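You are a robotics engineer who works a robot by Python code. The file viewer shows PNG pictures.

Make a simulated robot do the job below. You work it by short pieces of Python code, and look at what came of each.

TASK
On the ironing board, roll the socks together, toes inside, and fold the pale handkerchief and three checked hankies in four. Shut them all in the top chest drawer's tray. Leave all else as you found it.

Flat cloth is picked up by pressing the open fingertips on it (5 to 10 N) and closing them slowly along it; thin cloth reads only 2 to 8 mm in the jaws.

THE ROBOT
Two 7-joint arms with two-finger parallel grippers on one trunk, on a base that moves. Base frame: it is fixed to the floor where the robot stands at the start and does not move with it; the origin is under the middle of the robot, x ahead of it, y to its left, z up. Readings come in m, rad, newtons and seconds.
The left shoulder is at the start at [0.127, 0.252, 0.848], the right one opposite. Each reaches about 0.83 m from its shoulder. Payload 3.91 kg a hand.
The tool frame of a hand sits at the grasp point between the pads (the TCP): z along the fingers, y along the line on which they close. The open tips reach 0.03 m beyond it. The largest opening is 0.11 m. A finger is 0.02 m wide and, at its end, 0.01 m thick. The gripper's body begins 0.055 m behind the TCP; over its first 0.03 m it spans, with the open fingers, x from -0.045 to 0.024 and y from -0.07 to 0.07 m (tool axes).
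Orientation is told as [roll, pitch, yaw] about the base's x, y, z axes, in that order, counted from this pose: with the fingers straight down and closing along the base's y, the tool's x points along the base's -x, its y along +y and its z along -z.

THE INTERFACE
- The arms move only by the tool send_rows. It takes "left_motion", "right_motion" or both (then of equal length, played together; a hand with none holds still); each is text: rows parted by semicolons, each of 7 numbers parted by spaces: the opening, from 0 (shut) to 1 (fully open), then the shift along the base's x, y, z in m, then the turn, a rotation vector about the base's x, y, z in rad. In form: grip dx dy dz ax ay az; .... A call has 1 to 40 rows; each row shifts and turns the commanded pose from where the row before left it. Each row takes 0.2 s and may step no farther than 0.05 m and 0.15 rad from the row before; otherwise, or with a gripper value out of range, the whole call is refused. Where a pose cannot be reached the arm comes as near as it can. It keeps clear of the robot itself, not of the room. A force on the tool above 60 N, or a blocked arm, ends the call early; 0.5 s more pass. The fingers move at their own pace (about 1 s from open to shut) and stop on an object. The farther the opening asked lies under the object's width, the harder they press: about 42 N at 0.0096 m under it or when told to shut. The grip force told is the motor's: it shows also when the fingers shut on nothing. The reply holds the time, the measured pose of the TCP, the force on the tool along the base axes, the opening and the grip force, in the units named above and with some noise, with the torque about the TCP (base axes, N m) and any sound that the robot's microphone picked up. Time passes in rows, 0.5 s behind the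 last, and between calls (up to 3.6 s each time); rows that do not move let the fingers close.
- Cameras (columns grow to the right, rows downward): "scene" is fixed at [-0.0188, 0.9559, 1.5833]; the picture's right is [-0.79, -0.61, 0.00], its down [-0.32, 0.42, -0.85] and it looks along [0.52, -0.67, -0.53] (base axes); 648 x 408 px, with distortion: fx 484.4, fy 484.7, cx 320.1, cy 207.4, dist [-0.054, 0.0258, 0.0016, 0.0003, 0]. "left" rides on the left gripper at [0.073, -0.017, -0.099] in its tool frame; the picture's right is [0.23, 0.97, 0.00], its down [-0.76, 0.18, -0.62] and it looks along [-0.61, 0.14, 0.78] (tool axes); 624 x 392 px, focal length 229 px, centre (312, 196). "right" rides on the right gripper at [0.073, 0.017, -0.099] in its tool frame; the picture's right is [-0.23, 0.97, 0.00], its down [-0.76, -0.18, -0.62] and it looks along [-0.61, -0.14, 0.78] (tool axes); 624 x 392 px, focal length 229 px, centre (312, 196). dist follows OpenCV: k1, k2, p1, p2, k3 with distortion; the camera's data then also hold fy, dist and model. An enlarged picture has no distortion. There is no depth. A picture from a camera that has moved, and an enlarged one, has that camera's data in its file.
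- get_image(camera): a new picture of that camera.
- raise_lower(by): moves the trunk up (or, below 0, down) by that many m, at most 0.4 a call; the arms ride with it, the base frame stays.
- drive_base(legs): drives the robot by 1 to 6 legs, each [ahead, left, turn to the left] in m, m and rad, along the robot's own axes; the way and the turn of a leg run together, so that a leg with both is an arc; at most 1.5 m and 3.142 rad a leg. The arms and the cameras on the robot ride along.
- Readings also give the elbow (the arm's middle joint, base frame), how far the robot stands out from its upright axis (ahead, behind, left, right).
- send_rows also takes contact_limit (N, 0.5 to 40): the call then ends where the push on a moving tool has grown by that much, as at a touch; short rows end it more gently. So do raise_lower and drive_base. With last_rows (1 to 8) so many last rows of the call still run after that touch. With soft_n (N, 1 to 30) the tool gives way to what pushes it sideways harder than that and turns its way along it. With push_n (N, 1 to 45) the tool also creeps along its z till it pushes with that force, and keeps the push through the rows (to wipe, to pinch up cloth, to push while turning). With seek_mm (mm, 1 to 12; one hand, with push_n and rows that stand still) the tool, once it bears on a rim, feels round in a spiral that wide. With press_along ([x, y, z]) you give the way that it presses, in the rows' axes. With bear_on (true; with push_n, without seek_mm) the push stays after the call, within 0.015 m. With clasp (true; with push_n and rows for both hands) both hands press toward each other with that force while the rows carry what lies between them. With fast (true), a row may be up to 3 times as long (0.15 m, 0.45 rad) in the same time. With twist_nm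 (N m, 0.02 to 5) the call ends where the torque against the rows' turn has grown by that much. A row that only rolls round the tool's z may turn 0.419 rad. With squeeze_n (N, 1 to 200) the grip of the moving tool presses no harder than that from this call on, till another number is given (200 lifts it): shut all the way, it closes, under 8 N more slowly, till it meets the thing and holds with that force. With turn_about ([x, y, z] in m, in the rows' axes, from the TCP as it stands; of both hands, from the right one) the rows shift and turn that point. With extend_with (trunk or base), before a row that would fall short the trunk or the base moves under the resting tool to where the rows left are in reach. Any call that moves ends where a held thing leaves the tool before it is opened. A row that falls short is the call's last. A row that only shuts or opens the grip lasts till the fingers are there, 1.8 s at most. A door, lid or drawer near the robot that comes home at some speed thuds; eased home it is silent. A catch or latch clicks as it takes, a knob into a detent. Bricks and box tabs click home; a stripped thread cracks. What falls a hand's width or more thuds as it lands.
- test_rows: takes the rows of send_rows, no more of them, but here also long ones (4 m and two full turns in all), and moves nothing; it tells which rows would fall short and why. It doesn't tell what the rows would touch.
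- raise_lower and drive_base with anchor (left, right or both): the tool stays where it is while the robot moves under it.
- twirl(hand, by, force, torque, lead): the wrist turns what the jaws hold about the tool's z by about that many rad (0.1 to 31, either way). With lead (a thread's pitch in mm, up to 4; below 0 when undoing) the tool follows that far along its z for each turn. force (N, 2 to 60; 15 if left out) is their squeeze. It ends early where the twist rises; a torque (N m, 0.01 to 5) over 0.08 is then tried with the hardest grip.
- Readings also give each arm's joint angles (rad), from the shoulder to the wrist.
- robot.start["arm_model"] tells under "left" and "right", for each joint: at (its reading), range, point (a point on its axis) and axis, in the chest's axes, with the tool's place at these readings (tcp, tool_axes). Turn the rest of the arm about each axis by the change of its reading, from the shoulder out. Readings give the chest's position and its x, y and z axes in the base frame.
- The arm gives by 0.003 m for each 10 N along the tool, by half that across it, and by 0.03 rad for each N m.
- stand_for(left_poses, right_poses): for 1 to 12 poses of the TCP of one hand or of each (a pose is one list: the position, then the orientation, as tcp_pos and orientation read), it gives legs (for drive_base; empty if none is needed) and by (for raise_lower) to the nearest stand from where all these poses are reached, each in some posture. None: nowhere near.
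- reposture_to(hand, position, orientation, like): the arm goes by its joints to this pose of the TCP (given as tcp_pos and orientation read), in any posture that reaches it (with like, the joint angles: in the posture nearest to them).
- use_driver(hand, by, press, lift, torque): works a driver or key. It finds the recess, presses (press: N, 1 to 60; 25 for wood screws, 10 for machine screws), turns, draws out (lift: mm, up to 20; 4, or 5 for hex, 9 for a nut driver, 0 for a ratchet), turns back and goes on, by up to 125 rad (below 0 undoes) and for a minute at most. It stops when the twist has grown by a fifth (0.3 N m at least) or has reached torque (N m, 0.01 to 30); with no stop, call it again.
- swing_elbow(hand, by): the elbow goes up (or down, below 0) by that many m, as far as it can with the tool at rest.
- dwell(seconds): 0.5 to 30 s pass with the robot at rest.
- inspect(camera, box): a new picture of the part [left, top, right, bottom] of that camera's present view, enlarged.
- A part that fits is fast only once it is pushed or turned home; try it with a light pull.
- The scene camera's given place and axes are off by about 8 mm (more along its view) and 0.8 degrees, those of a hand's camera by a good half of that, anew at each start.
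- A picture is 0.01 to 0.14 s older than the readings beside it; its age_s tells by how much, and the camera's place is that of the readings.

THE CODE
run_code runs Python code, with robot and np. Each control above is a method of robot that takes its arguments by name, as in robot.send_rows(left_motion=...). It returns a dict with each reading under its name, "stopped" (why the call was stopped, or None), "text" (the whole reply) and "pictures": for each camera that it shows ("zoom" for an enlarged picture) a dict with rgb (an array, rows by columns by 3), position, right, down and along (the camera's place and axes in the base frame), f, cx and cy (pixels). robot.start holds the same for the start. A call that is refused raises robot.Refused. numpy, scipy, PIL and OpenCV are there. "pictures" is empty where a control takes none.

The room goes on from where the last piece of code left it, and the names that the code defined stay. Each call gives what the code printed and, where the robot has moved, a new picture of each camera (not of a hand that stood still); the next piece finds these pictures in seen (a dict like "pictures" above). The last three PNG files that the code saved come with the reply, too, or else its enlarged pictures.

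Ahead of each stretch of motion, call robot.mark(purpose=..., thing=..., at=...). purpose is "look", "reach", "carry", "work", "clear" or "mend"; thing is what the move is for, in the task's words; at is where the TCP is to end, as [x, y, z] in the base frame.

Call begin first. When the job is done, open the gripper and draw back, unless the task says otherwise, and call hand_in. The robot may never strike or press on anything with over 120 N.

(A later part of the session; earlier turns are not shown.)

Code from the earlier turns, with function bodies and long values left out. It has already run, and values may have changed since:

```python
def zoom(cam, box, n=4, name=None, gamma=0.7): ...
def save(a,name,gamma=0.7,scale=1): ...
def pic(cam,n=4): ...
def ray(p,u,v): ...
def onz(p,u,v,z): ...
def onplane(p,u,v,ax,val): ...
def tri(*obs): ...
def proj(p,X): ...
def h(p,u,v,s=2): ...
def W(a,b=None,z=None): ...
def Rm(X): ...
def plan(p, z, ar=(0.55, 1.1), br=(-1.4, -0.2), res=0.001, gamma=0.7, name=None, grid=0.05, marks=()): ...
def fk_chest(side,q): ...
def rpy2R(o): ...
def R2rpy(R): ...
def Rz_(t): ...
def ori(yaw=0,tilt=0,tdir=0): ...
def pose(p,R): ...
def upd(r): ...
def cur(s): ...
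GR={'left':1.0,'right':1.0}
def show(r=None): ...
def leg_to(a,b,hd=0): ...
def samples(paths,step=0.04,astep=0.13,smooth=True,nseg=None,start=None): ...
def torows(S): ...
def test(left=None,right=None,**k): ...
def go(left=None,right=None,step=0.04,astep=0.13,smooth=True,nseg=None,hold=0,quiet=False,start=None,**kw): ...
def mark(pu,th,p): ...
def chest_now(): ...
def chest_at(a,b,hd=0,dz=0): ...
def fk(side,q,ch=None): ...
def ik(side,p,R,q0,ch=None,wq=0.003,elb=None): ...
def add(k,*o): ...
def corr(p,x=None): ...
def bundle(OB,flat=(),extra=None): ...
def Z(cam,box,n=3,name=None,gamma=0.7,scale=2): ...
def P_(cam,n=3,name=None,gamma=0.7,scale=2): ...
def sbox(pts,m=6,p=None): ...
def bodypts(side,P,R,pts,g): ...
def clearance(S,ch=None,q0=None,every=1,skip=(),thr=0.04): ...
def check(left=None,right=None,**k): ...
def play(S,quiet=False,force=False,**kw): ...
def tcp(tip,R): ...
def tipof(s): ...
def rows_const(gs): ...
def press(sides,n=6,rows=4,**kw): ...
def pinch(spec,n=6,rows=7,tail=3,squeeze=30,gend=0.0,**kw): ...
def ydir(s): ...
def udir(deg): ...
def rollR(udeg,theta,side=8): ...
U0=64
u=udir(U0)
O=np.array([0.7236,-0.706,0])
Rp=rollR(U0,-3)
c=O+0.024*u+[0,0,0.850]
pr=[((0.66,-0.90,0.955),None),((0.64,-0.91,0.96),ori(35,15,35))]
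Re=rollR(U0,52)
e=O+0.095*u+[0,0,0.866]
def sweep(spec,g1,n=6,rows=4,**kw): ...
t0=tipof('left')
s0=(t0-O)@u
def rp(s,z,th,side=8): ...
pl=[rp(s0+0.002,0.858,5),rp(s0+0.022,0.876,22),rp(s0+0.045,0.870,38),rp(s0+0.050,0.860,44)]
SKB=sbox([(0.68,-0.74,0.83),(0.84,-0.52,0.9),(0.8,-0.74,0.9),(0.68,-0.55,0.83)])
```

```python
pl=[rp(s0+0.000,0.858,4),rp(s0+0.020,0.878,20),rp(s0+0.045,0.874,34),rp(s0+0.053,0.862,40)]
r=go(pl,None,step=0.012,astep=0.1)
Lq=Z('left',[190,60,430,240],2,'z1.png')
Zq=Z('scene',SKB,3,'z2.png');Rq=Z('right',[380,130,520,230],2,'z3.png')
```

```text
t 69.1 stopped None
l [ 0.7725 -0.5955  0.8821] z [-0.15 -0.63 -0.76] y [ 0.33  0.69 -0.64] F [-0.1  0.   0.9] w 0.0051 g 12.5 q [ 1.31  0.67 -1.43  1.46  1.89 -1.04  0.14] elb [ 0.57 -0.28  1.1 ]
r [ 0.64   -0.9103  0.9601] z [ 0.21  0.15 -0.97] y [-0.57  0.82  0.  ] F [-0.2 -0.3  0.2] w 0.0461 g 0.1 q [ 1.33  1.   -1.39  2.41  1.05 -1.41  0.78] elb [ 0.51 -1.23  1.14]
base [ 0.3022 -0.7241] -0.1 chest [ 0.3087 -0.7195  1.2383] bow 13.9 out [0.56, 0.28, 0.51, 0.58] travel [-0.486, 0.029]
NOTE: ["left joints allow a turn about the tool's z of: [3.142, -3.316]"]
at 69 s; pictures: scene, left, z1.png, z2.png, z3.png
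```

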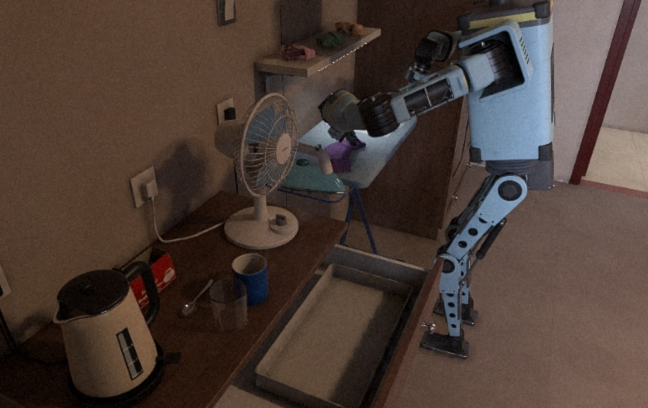

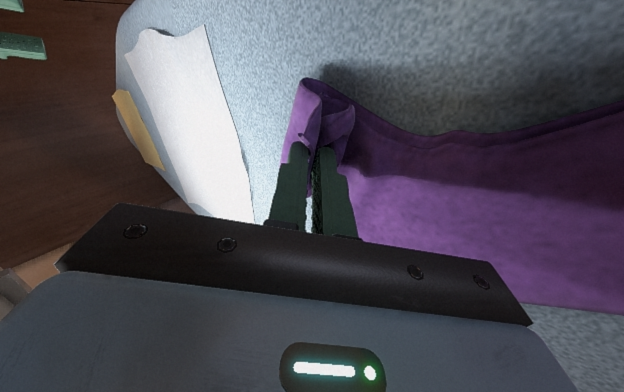

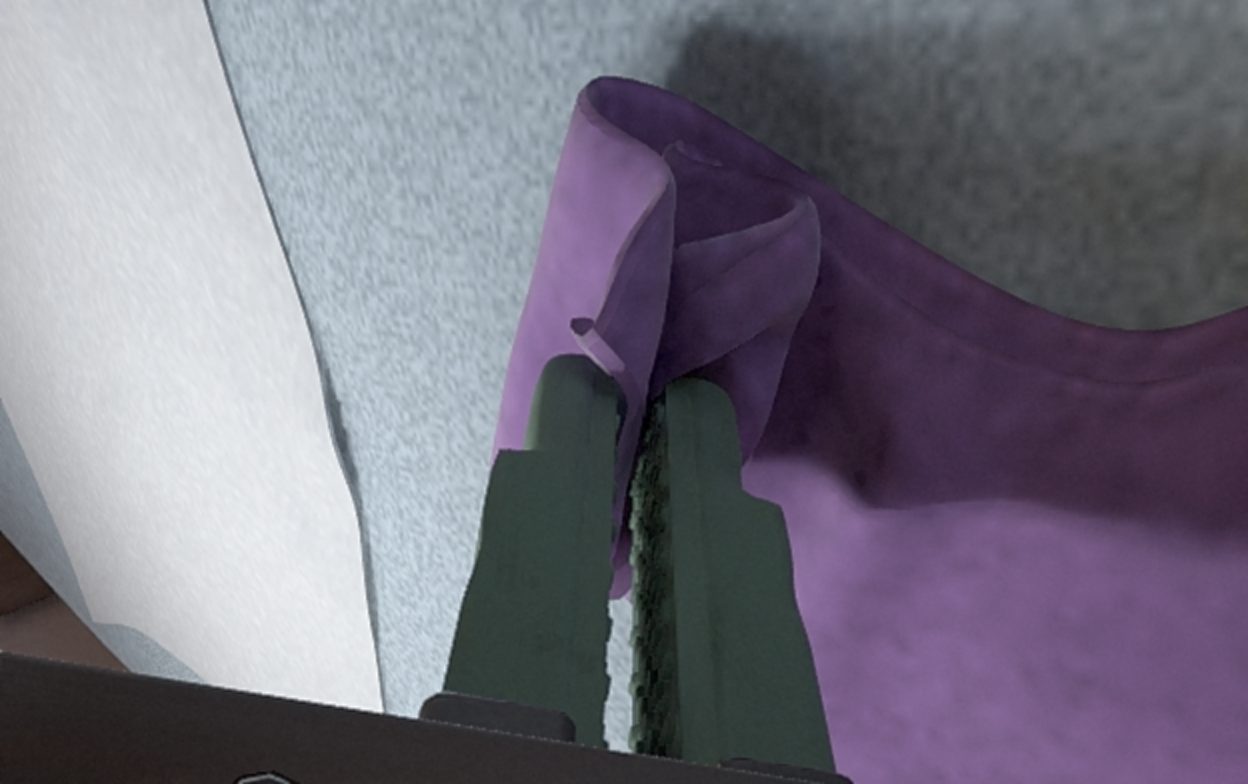

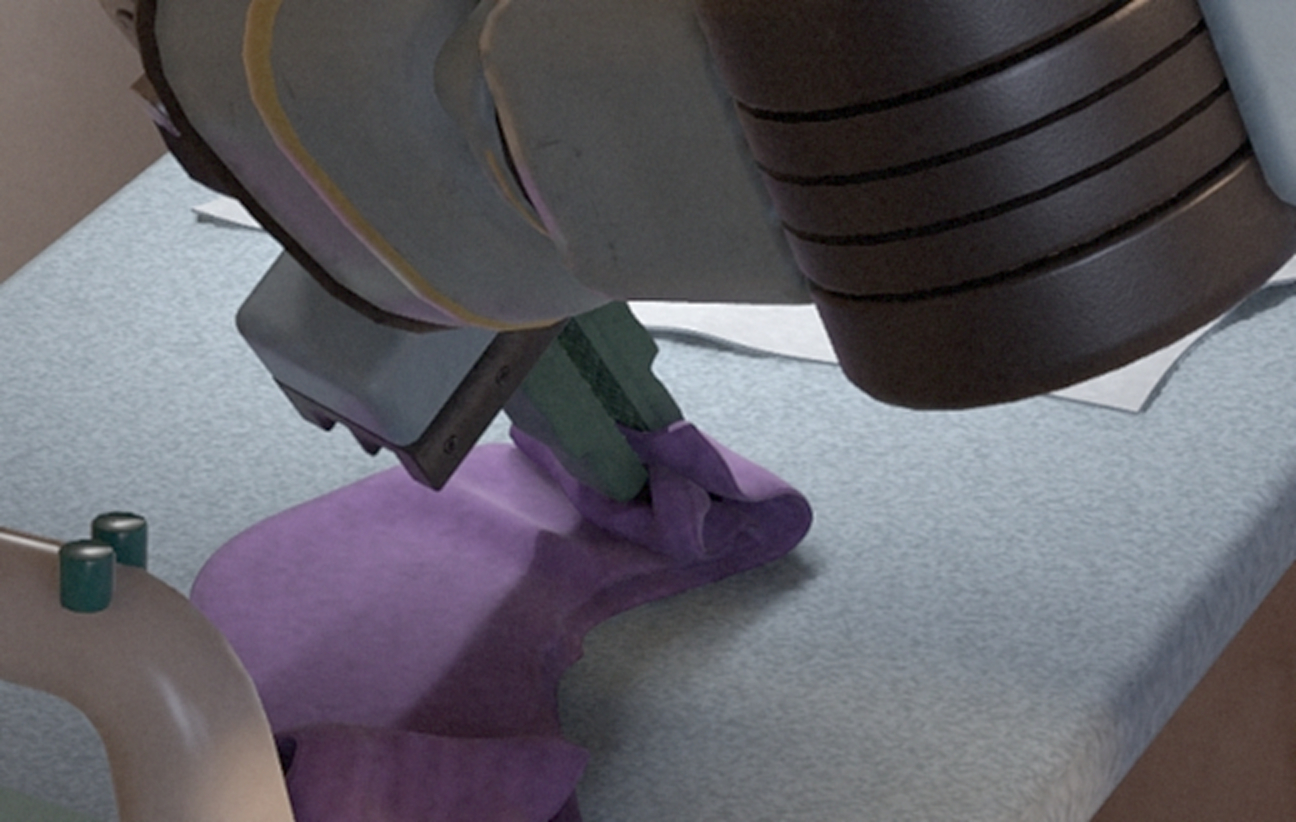

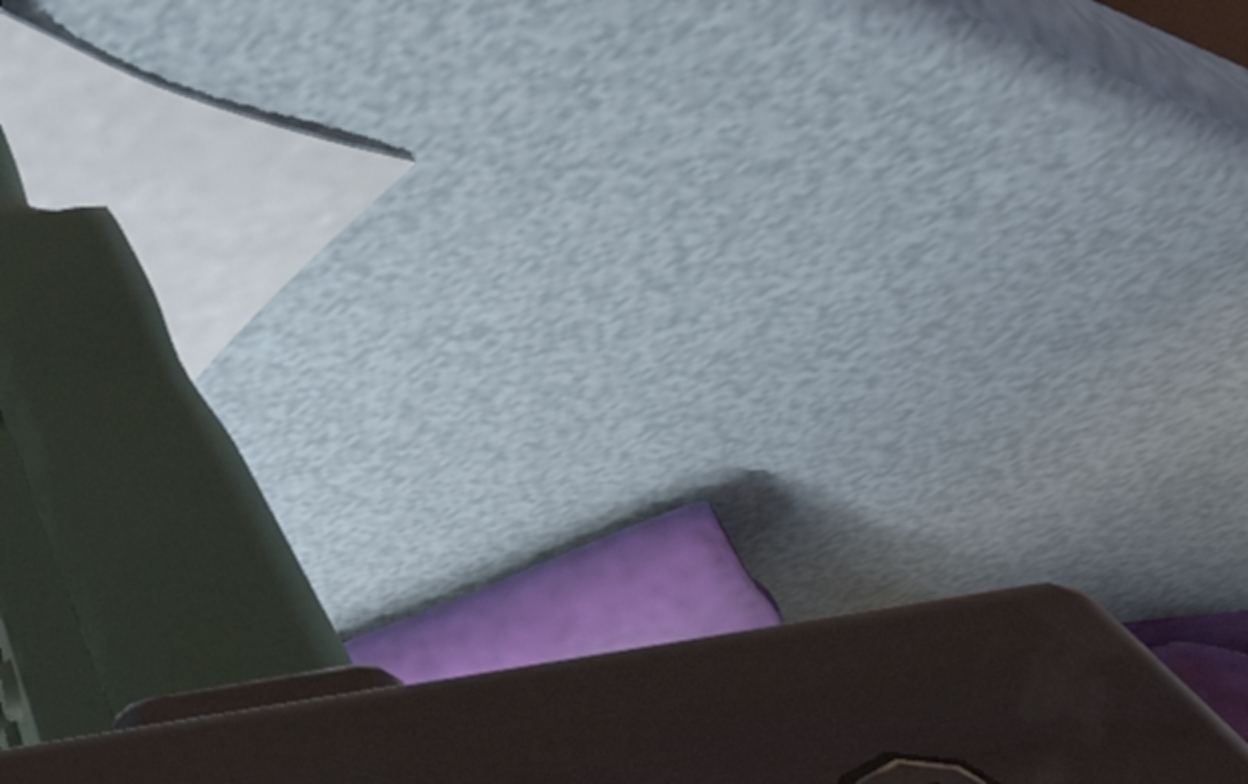

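```python
s1=s0+0.053
pl=[rp(s1,0.863,39)+(0.25,),rp(s1+0.018,0.864,25)+(0.3,),rp(s1+0.036,0.866,12)+(0.3,),rp(s1+0.036,0.90,0)+(0.4,),rp(s1-0.005,0.93,-10)+(0.5,)]
if check(pl,None,step=0.012,astep=0.1,nseg=[3,0,0,0,0]):
    r=go(pl,None,step=[0.012,0.008,0.008,0.02,0.03],astep=0.1,nseg=[3,0,0,0,0])
Lq=Z('left',[160,20,460,230],2,'z1.png')
Zq=Z('scene',SKB,3,'z2.png')
```

```text
TEST 17 rows: every row is in reach
left ik err 0.0000 q [ 1.7   0.45 -1.7   1.82  1.21 -1.48  0.95] elb [ 0.64 -0.35  1.19]
right ik err 0.0000 q [ 1.33  1.   -1.39  2.41  1.05 -1.41  0.78] elb [ 0.51 -1.24  1.14]
hands (0.166, 'body', 'body', 18)
near: {('left', 'ironhandle'): (0.028, 'fore', 0)}
t 72.4 stopped None
l [ 0.7585 -0.6241  0.9595] z [ 0.2   0.09 -0.98] y [0.43 0.89 0.17] F [0.1 0.5 0.1] w 0.055 g 0.1 q [ 1.71  0.45 -1.71  1.83  1.22 -1.48  0.96] elb [ 0.64 -0.35  1.19]
r [ 0.64   -0.9104  0.9601] z [ 0.21  0.15 -0.97] y [-0.57  0.82  0.  ] F [-0.1 -0.4  0.2] w 0.0461 g 0.1 q [ 1.34  1.   -1.39  2.41  1.05 -1.42  0.78] elb [ 0.51 -1.24  1.14]
base [ 0.3021 -0.7242] -0.1 chest [ 0.3093 -0.7197  1.2371] bow 14.1 out [0.49, 0.28, 0.43, 0.58] travel [-0.486, 0.029]
NOTE: ["left joints allow a turn about the tool's z of: [4.014, -2.443]"]
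at 72 s; pictures: scene, left, z1.png, z2.png
```

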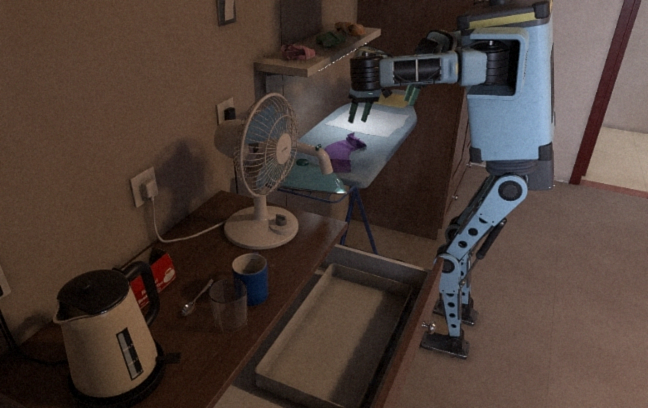

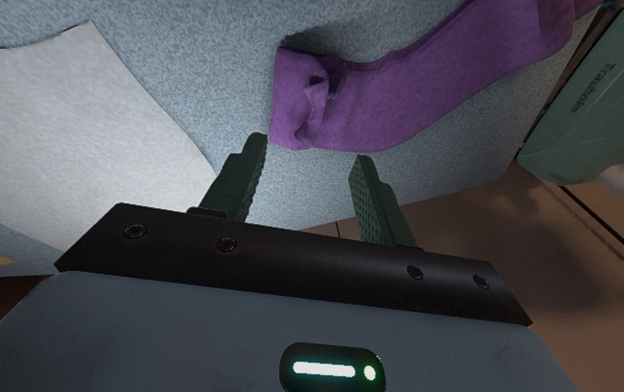

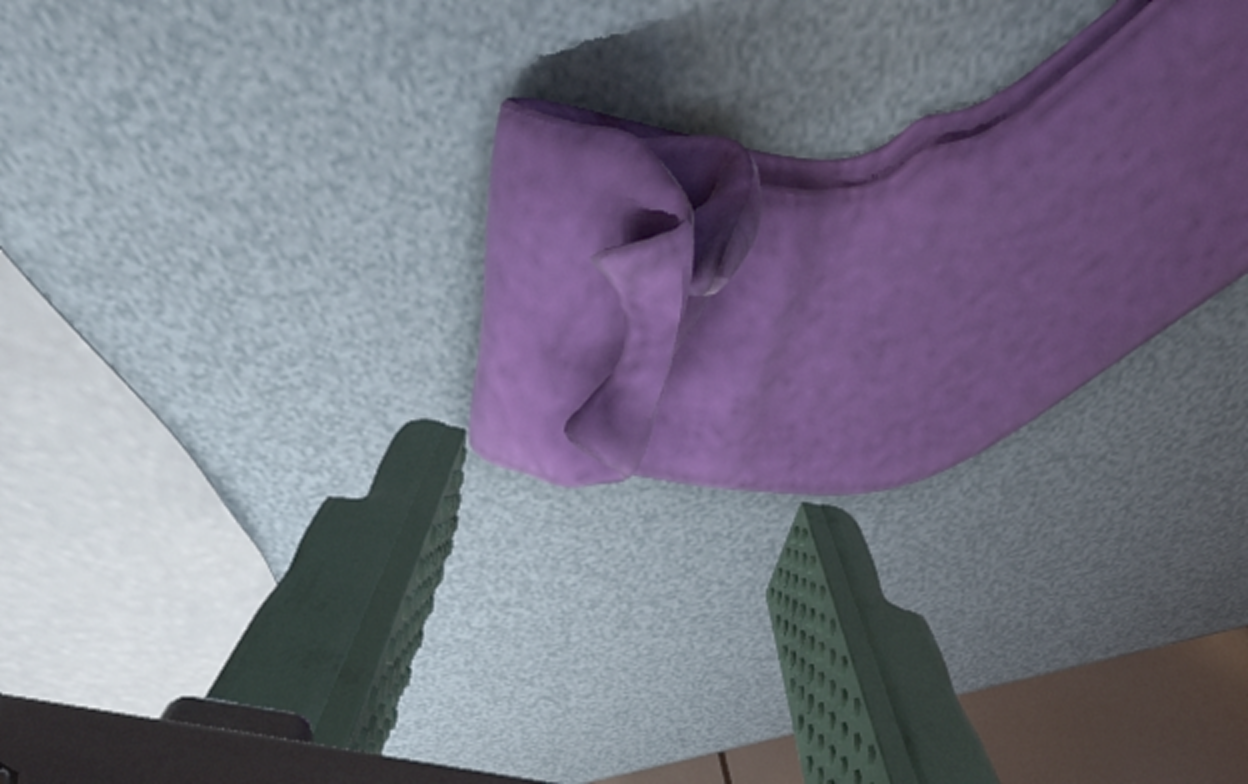

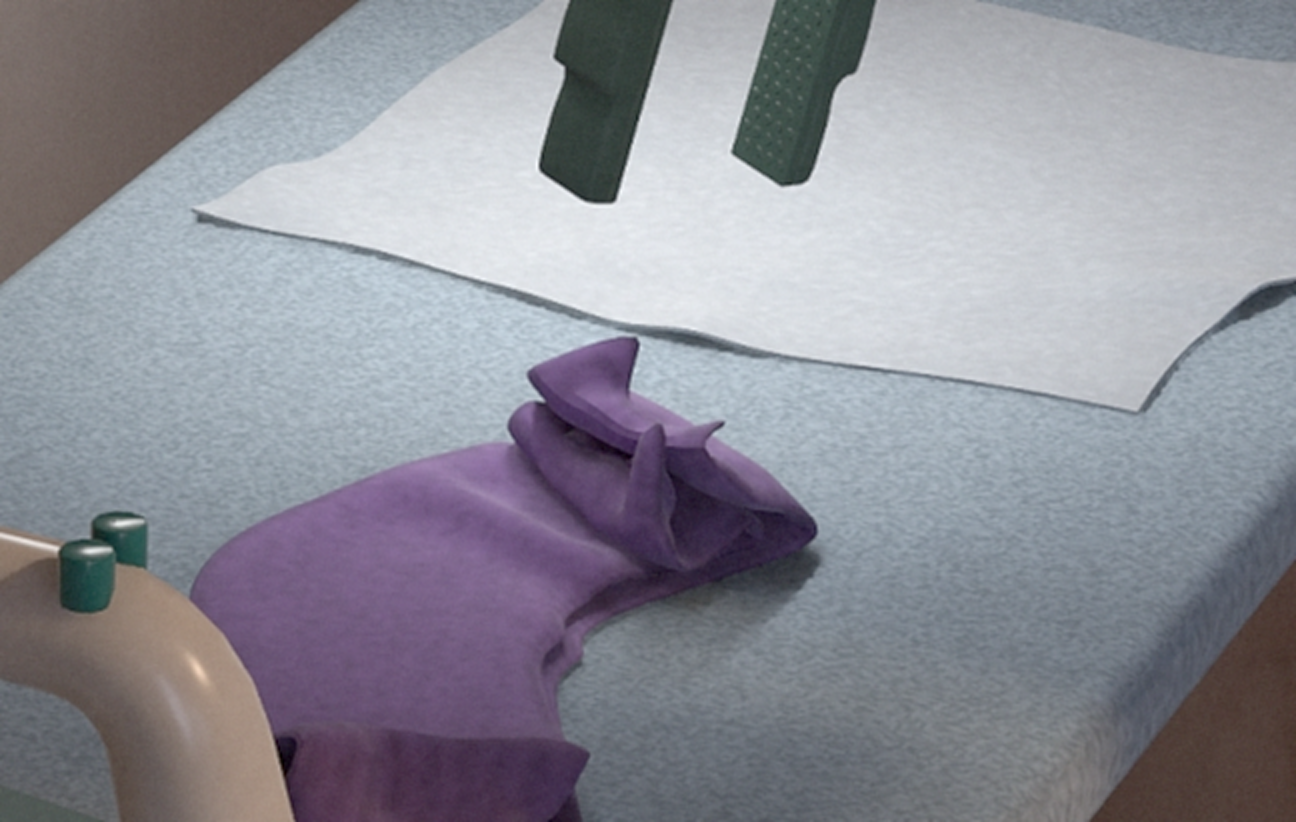

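```python
def T(*a):
    X,e=tri(*a);X=Rm(X);return X,e
kk=udir(U0-90)
for n,(a,b) in dict(rear=((505,100),(816,530)),prN=((597,257),(722,423)),prF=((565,432),(637,340)),tentF=((634,474),(529,373)),up=((705,292),(655,426)),low=((752,152),(680,568))).items():
    X,e=T(h(Lq,*a),h(Zq,*b));print(n,X,e,'s %.3f k %.3f'%((X-O)@u,(X-O)@kk))
```

```text
rear [ 0.7206 -0.6282  0.8393] [0.0014, 0.0014] s 0.069 k -0.037
prN [ 0.7433 -0.6175  0.8684] [0.0018, 0.0018] s 0.088 k -0.021
prF [ 0.7728 -0.6336  0.8795] [0.0023, 0.0023] s 0.087 k 0.013
tentF [ 0.796  -0.6214  0.8708] [0.0018, 0.0018] s 0.108 k 0.028
up [ 0.7537 -0.5977  0.8736] [0.0019, 0.0019] s 0.111 k -0.020
low [ 0.7399 -0.5803  0.8458] [0.0027, 0.0027] s 0.120 k -0.041
at 72 s; pictures: none, as the robot has not moved
```

```python
O=O-0.004*kk
w=0.046;th=-28
sc=0.060+0.5*w*np.cos(np.radians(th));zc=0.848+0.5*w*np.sin(np.radians(-th))
pl=[rp(sc-0.012,zc+0.03,th)+(w/0.11,),rp(sc,zc,th)+(w/0.11,)]
mark('work','socks',pl[-1][0])
if check(pl,None,step=[0.025,0.012]):
    r=go(pl,None,step=[0.025,0.012],quiet=True)
    press(['left'],3,3)
Lq=Z('left',[160,20,460,230],2,'z1.png')
Zq=Z('scene',SKB,3,'z2.png')
```

```text
TEST 6 rows: every row is in reach
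left ik err 0.0000 q [ 1.64  0.21 -1.92  1.7   0.99 -1.61  1.13] elb [ 0.65 -0.42  1.16]
right ik err 0.0000 q [ 1.33  1.   -1.39  2.41  1.05 -1.41  0.78] elb [ 0.51 -1.24  1.14]
hands (0.085, 'wrist', 'body', 4)
near: {}
t 74.8 stopped None
l [ 0.7461 -0.643   0.8817] z [ 0.32  0.36 -0.88] y [0.39 0.79 0.47] F [ 0.5 -0.   0.2] w 0.0461 g 0.1 q [ 1.63  0.21 -1.92  1.69  1.   -1.59  1.12] elb [ 0.65 -0.43  1.16]
r [ 0.64   -0.9099  0.9602] z [ 0.21  0.15 -0.97] y [-0.57  0.82  0.  ] F [-0.2 -0.3  0.3] w 0.0461 g 0.1 q [ 1.34  1.   -1.39  2.41  1.05 -1.41  0.78] elb [ 0.51 -1.24  1.14]
base [ 0.3022 -0.7241] -0.1 chest [ 0.3092 -0.7196  1.2374] bow 14.0 out [0.47, 0.28, 0.36, 0.58] travel [-0.486, 0.029]
NOTE: ["left joints allow a turn about the tool's z of: [4.189, -2.443]"]
{'left': array([ 0.7558, -0.6323,  0.8554])}
at 75 s; pictures: scene, left, z1.png, z2.png
```

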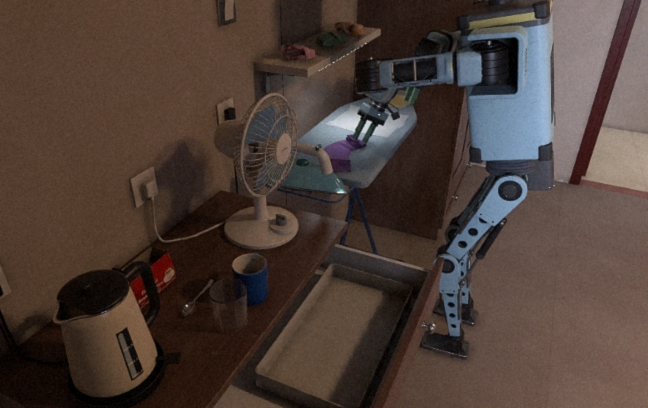

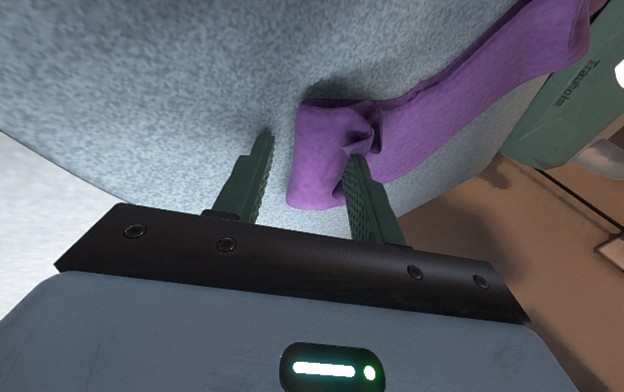

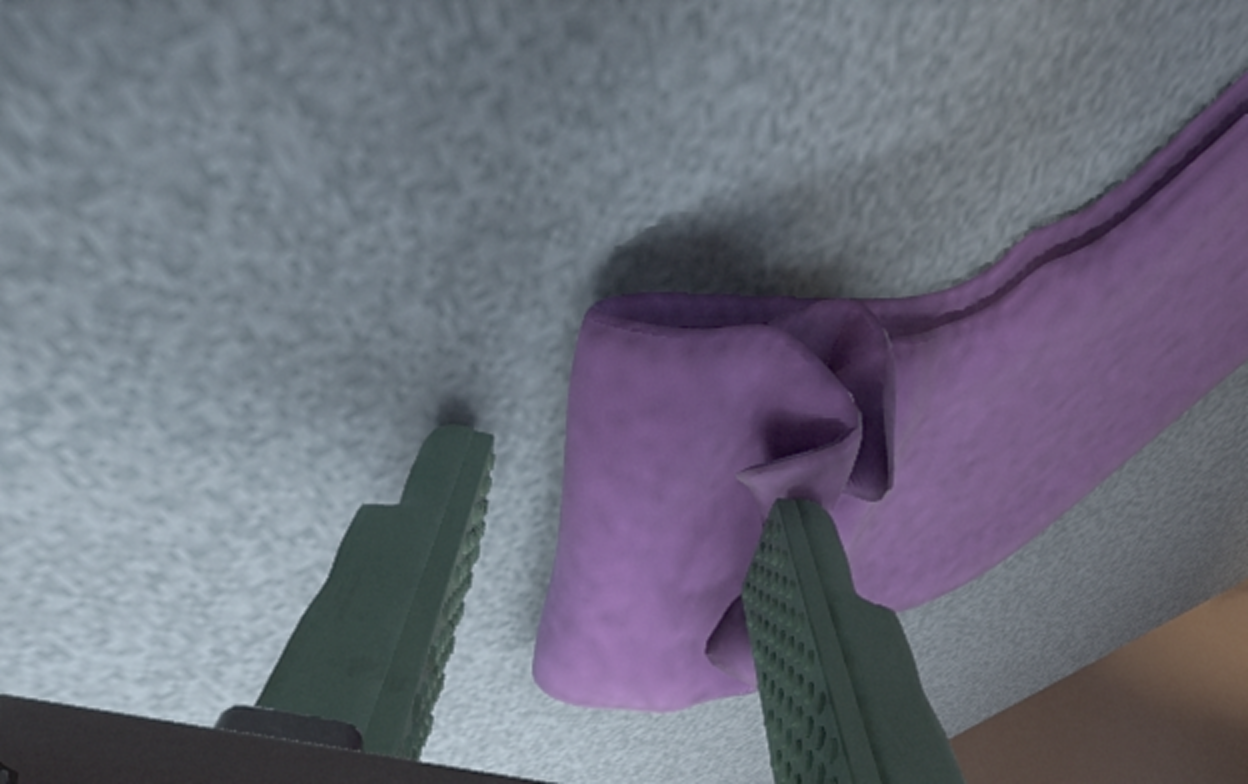

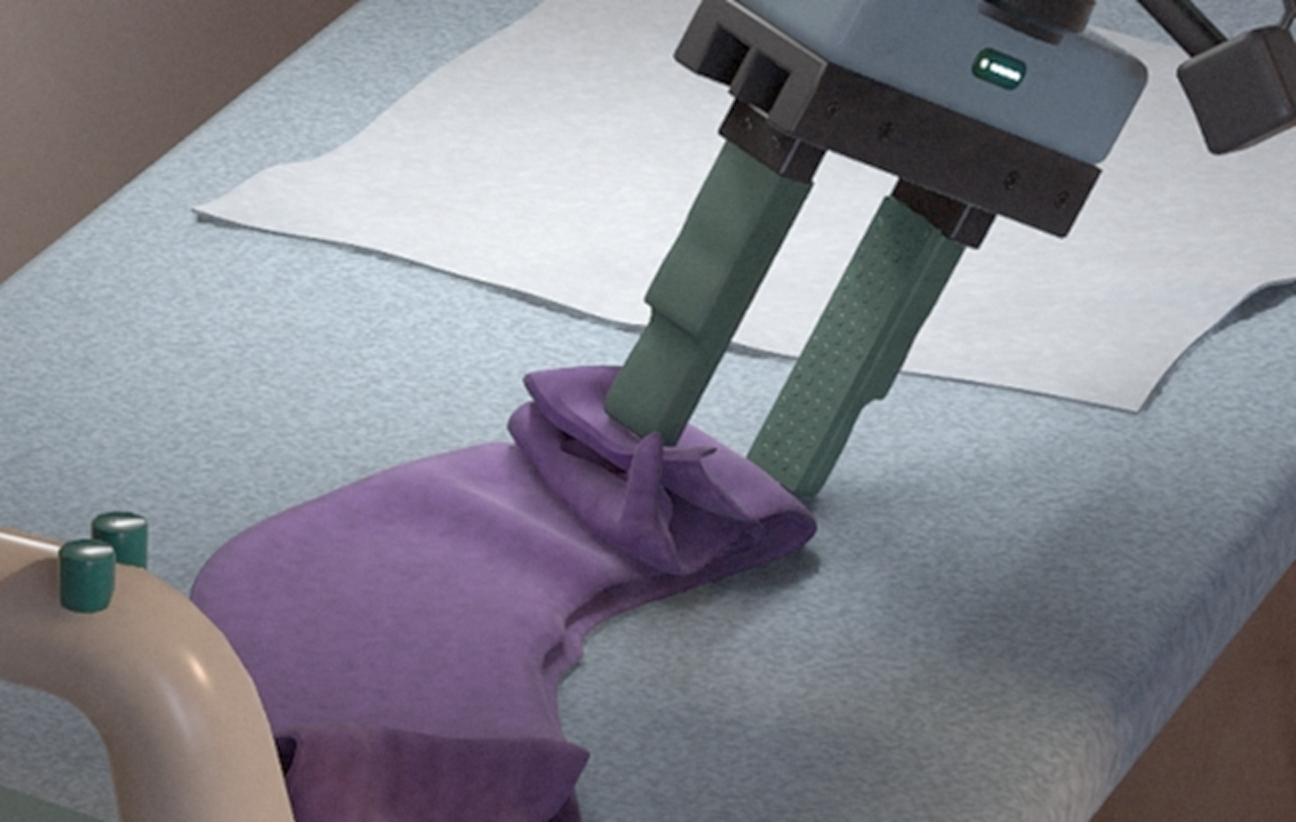

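```python
pl=[rp(0.087,0.8505,th)+(0.28,),rp(0.098,0.8465,th)+(0.05,)]
r=go(pl,None,nseg=[3,4],smooth=False,hold=2,squeeze_n=10)
Lq=Z('left',[160,20,460,230],2,'z1.png')
Zq=Z('scene',SKB,3,'z2.png')
```

```text
t 77.5 stopped None
l [ 0.7519 -0.6264  0.8736] z [ 0.33  0.36 -0.87] y [0.38 0.79 0.47] F [-0.2 -0.3  3.9] w 0.0077 g 3.3 q [ 1.62  0.24 -1.94  1.7   0.96 -1.57  1.11] elb [ 0.65 -0.41  1.16]
r [ 0.6397 -0.9099  0.9604] z [ 0.21  0.15 -0.97] y [-0.57  0.82  0.  ] F [-0.2 -0.1  0.1] w 0.0461 g 0.0 q [ 1.34  1.   -1.39  2.41  1.05 -1.41  0.78] elb [ 0.51 -1.24  1.14]
base [ 0.3022 -0.7241] -0.1 chest [ 0.3088 -0.7196  1.2372] bow 14.0 out [0.47, 0.28, 0.37, 0.58] travel [-0.486, 0.029]
NOTE: ["left joints allow a turn about the tool's z of: [4.189, -2.967]"]
at 78 s; pictures: scene, left, z1.png, z2.png
```

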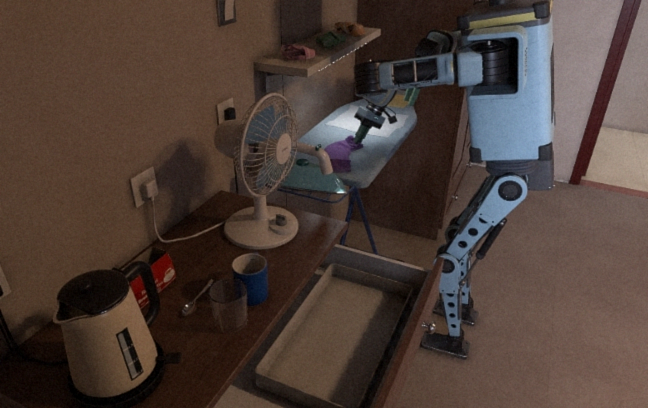

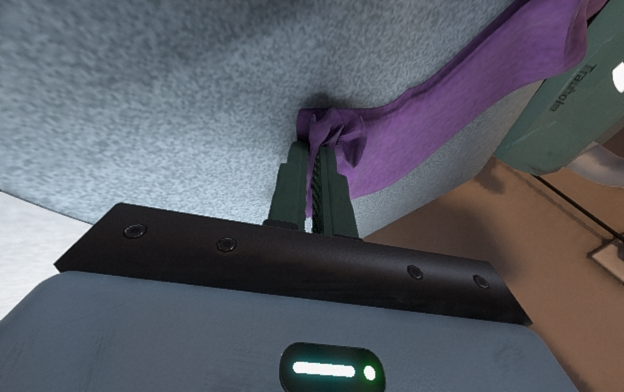

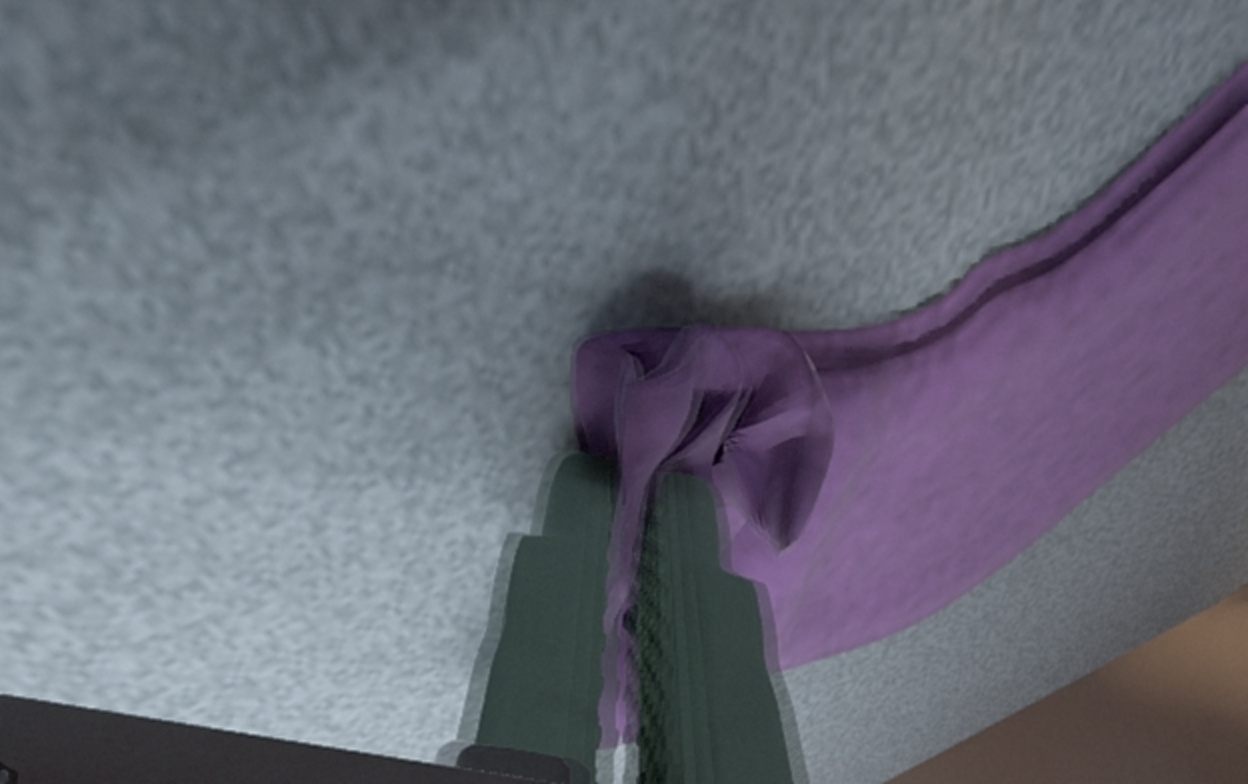

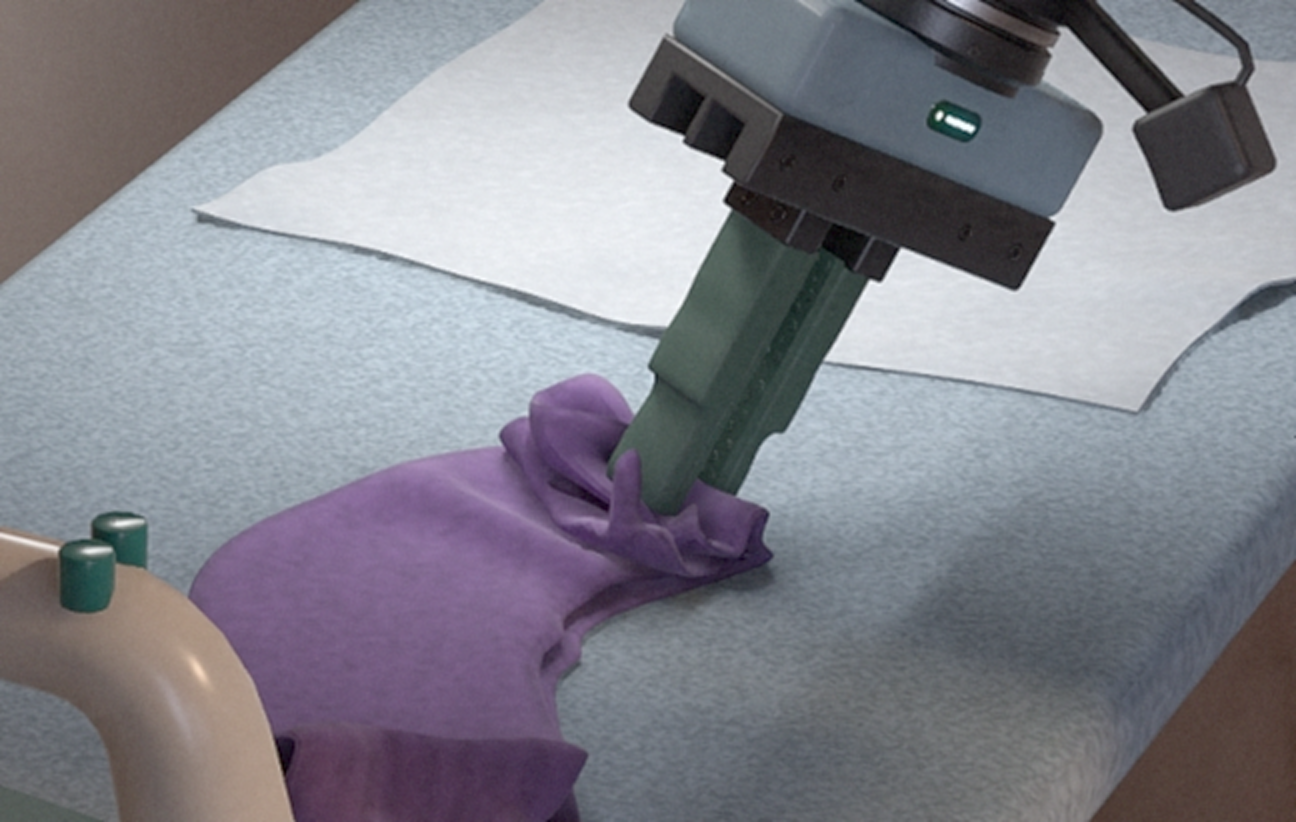

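```python
Osave=O.copy()
p1=rp(0.096,0.854,th)
O=O+np.array([-0.005,-0.062,0])
pl=[p1,rp(0.098,0.856,-22),rp(0.104,0.874,0),rp(0.125,0.882,25),rp(0.142,0.870,45)]
GR['left']=0.03
if check(pl,None,step=0.012,astep=0.1):
    r=go(pl,None,step=0.012,astep=0.1)
Lq=Z('left',[160,20,460,230],2,'z1.png')
Zq=Z('scene',SKB,3,'z2.png')
```

```text
TEST 19 rows: every row is in reach
left ik err 0.0000 q [ 1.25  0.6  -1.31  1.38  1.91 -1.12  0.1 ] elb [ 0.58 -0.3   1.08]
right ik err 0.0000 q [ 1.34  1.   -1.39  2.41  1.05 -1.41  0.78] elb [ 0.51 -1.24  1.14]
hands (0.075, 'wrist', 'body', 6)
near: {('left', 'shelf'): (0.037, 'wrist', 16), ('left', 'ironhandle'): (0.022, 'fore', 19)}
t 82.4 stopped None
l [ 0.7842 -0.6178  0.8908] z [-0.18 -0.69 -0.7 ] y [ 0.31  0.63 -0.71] F [0.5 0.3 0.3] w 0.0038 g 5.3 q [ 1.26  0.6  -1.33  1.36  1.93 -1.11  0.08] elb [ 0.58 -0.3   1.09]
r [ 0.64   -0.9098  0.9604] z [ 0.21  0.15 -0.97] y [-0.57  0.82  0.  ] F [-0.3 -0.   0.3] w 0.0461 g 0.0 q [ 1.33  1.   -1.39  2.41  1.05 -1.41  0.78] elb [ 0.51 -1.24  1.14]
base [ 0.3022 -0.7241] -0.1 chest [ 0.3086 -0.7195  1.238 ] bow 13.9 out [0.57, 0.28, 0.49, 0.58] travel [-0.486, 0.029]
NOTE: ["left joints allow a turn about the tool's z of: [3.142, -3.316]"]
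at 84 s; pictures: scene, left, z1.png, z2.png
```

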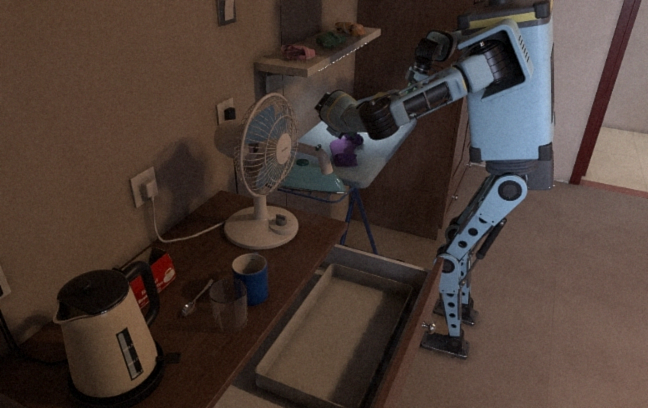

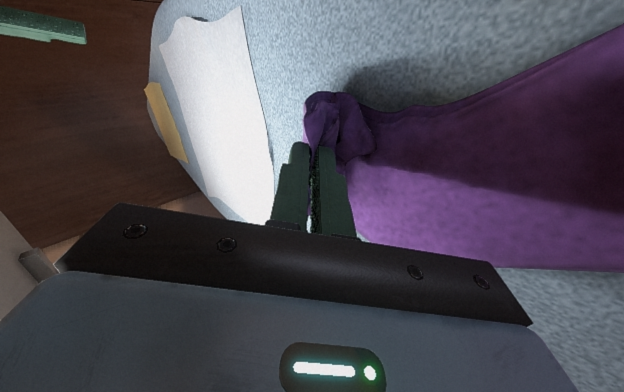

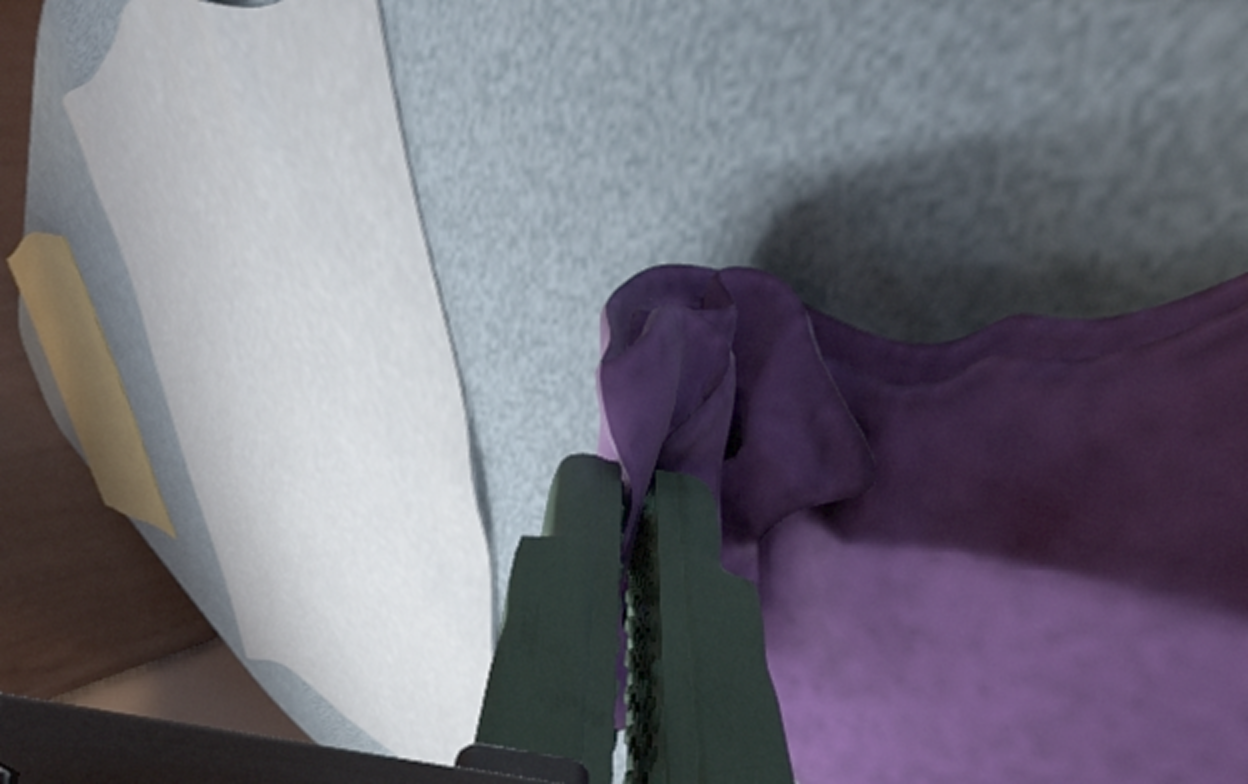

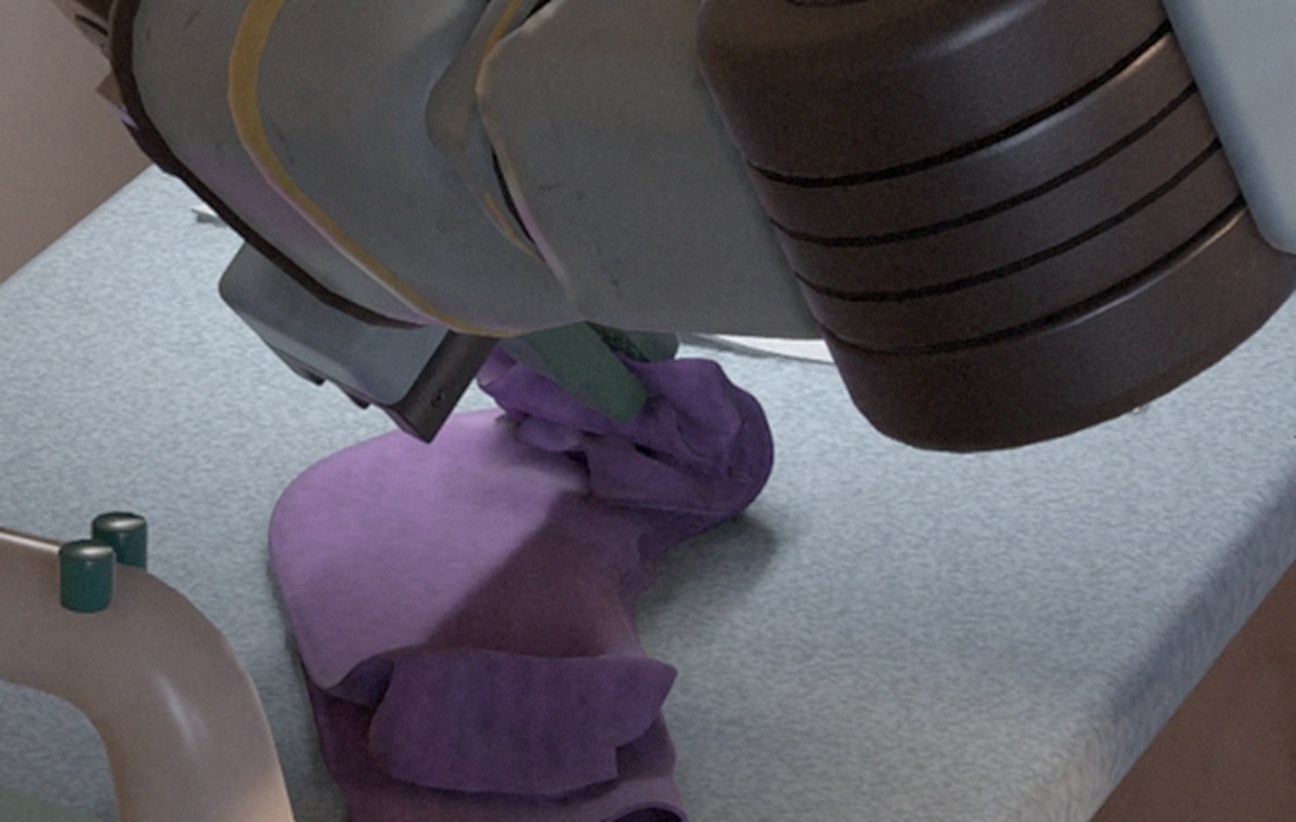

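```python
pl=[rp(0.153,0.864,43),rp(0.158,0.856,40)]
if check(pl,None,step=0.006,astep=0.1):
    r=go(pl,None,step=0.006,astep=0.1,quiet=True)
    Zq0=Z('scene',SKB,2,'z3.png')
    pl=[rp(0.158,0.857,39)+(0.2,),rp(0.176,0.872,28)+(0.25,),rp(0.17,0.905,10)+(0.3,),rp(0.15,0.935,-5)+(0.4,)]
    r=go(pl,None,step=[0.01,0.008,0.02,0.03],nseg=[3,0,0,0])
Lq=Z('left',[160,20,460,230],2,'z1.png')
Zq=Z('scene',SKB,3,'z2.png')
```

```text
TEST 4 rows: every row is in reach
left ik err 0.0000 q [ 1.29  0.61 -1.37  1.37  1.86 -1.1   0.11] elb [ 0.58 -0.3   1.09]
right ik err 0.0000 q [ 1.33  1.   -1.39  2.41  1.05 -1.41  0.78] elb [ 0.51 -1.23  1.14]
hands (0.259, 'body', 'body', 0)
near: {('left', 'ironhandle'): (0.023, 'fore', 2)}
t 89.0 stopped None
l [ 0.7767 -0.6323  0.9644] z [ 0.17  0.02 -0.99] y [0.43 0.9  0.09] F [0.  0.2 0.2] w 0.0442 g 0.1 q [ 1.7   0.45 -1.66  1.75  1.27 -1.42  0.87] elb [ 0.64 -0.35  1.19]
r [ 0.64   -0.9098  0.9602] z [ 0.21  0.15 -0.97] y [-0.57  0.82  0.  ] F [-0.2 -0.3  0. ] w 0.0461 g 0.0 q [ 1.33  1.   -1.39  2.41  1.05 -1.41  0.78] elb [ 0.51 -1.24  1.14]
base [ 0.3022 -0.7241] -0.1 chest [ 0.3088 -0.7194  1.2378] bow 13.9 out [0.51, 0.28, 0.43, 0.58] travel [-0.486, 0.029]
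NOTE: ["left joints allow a turn about the tool's z of: [3.84, -2.443]"]
at 89 s; pictures: scene, left, z3.png, z1.png, z2.png
```

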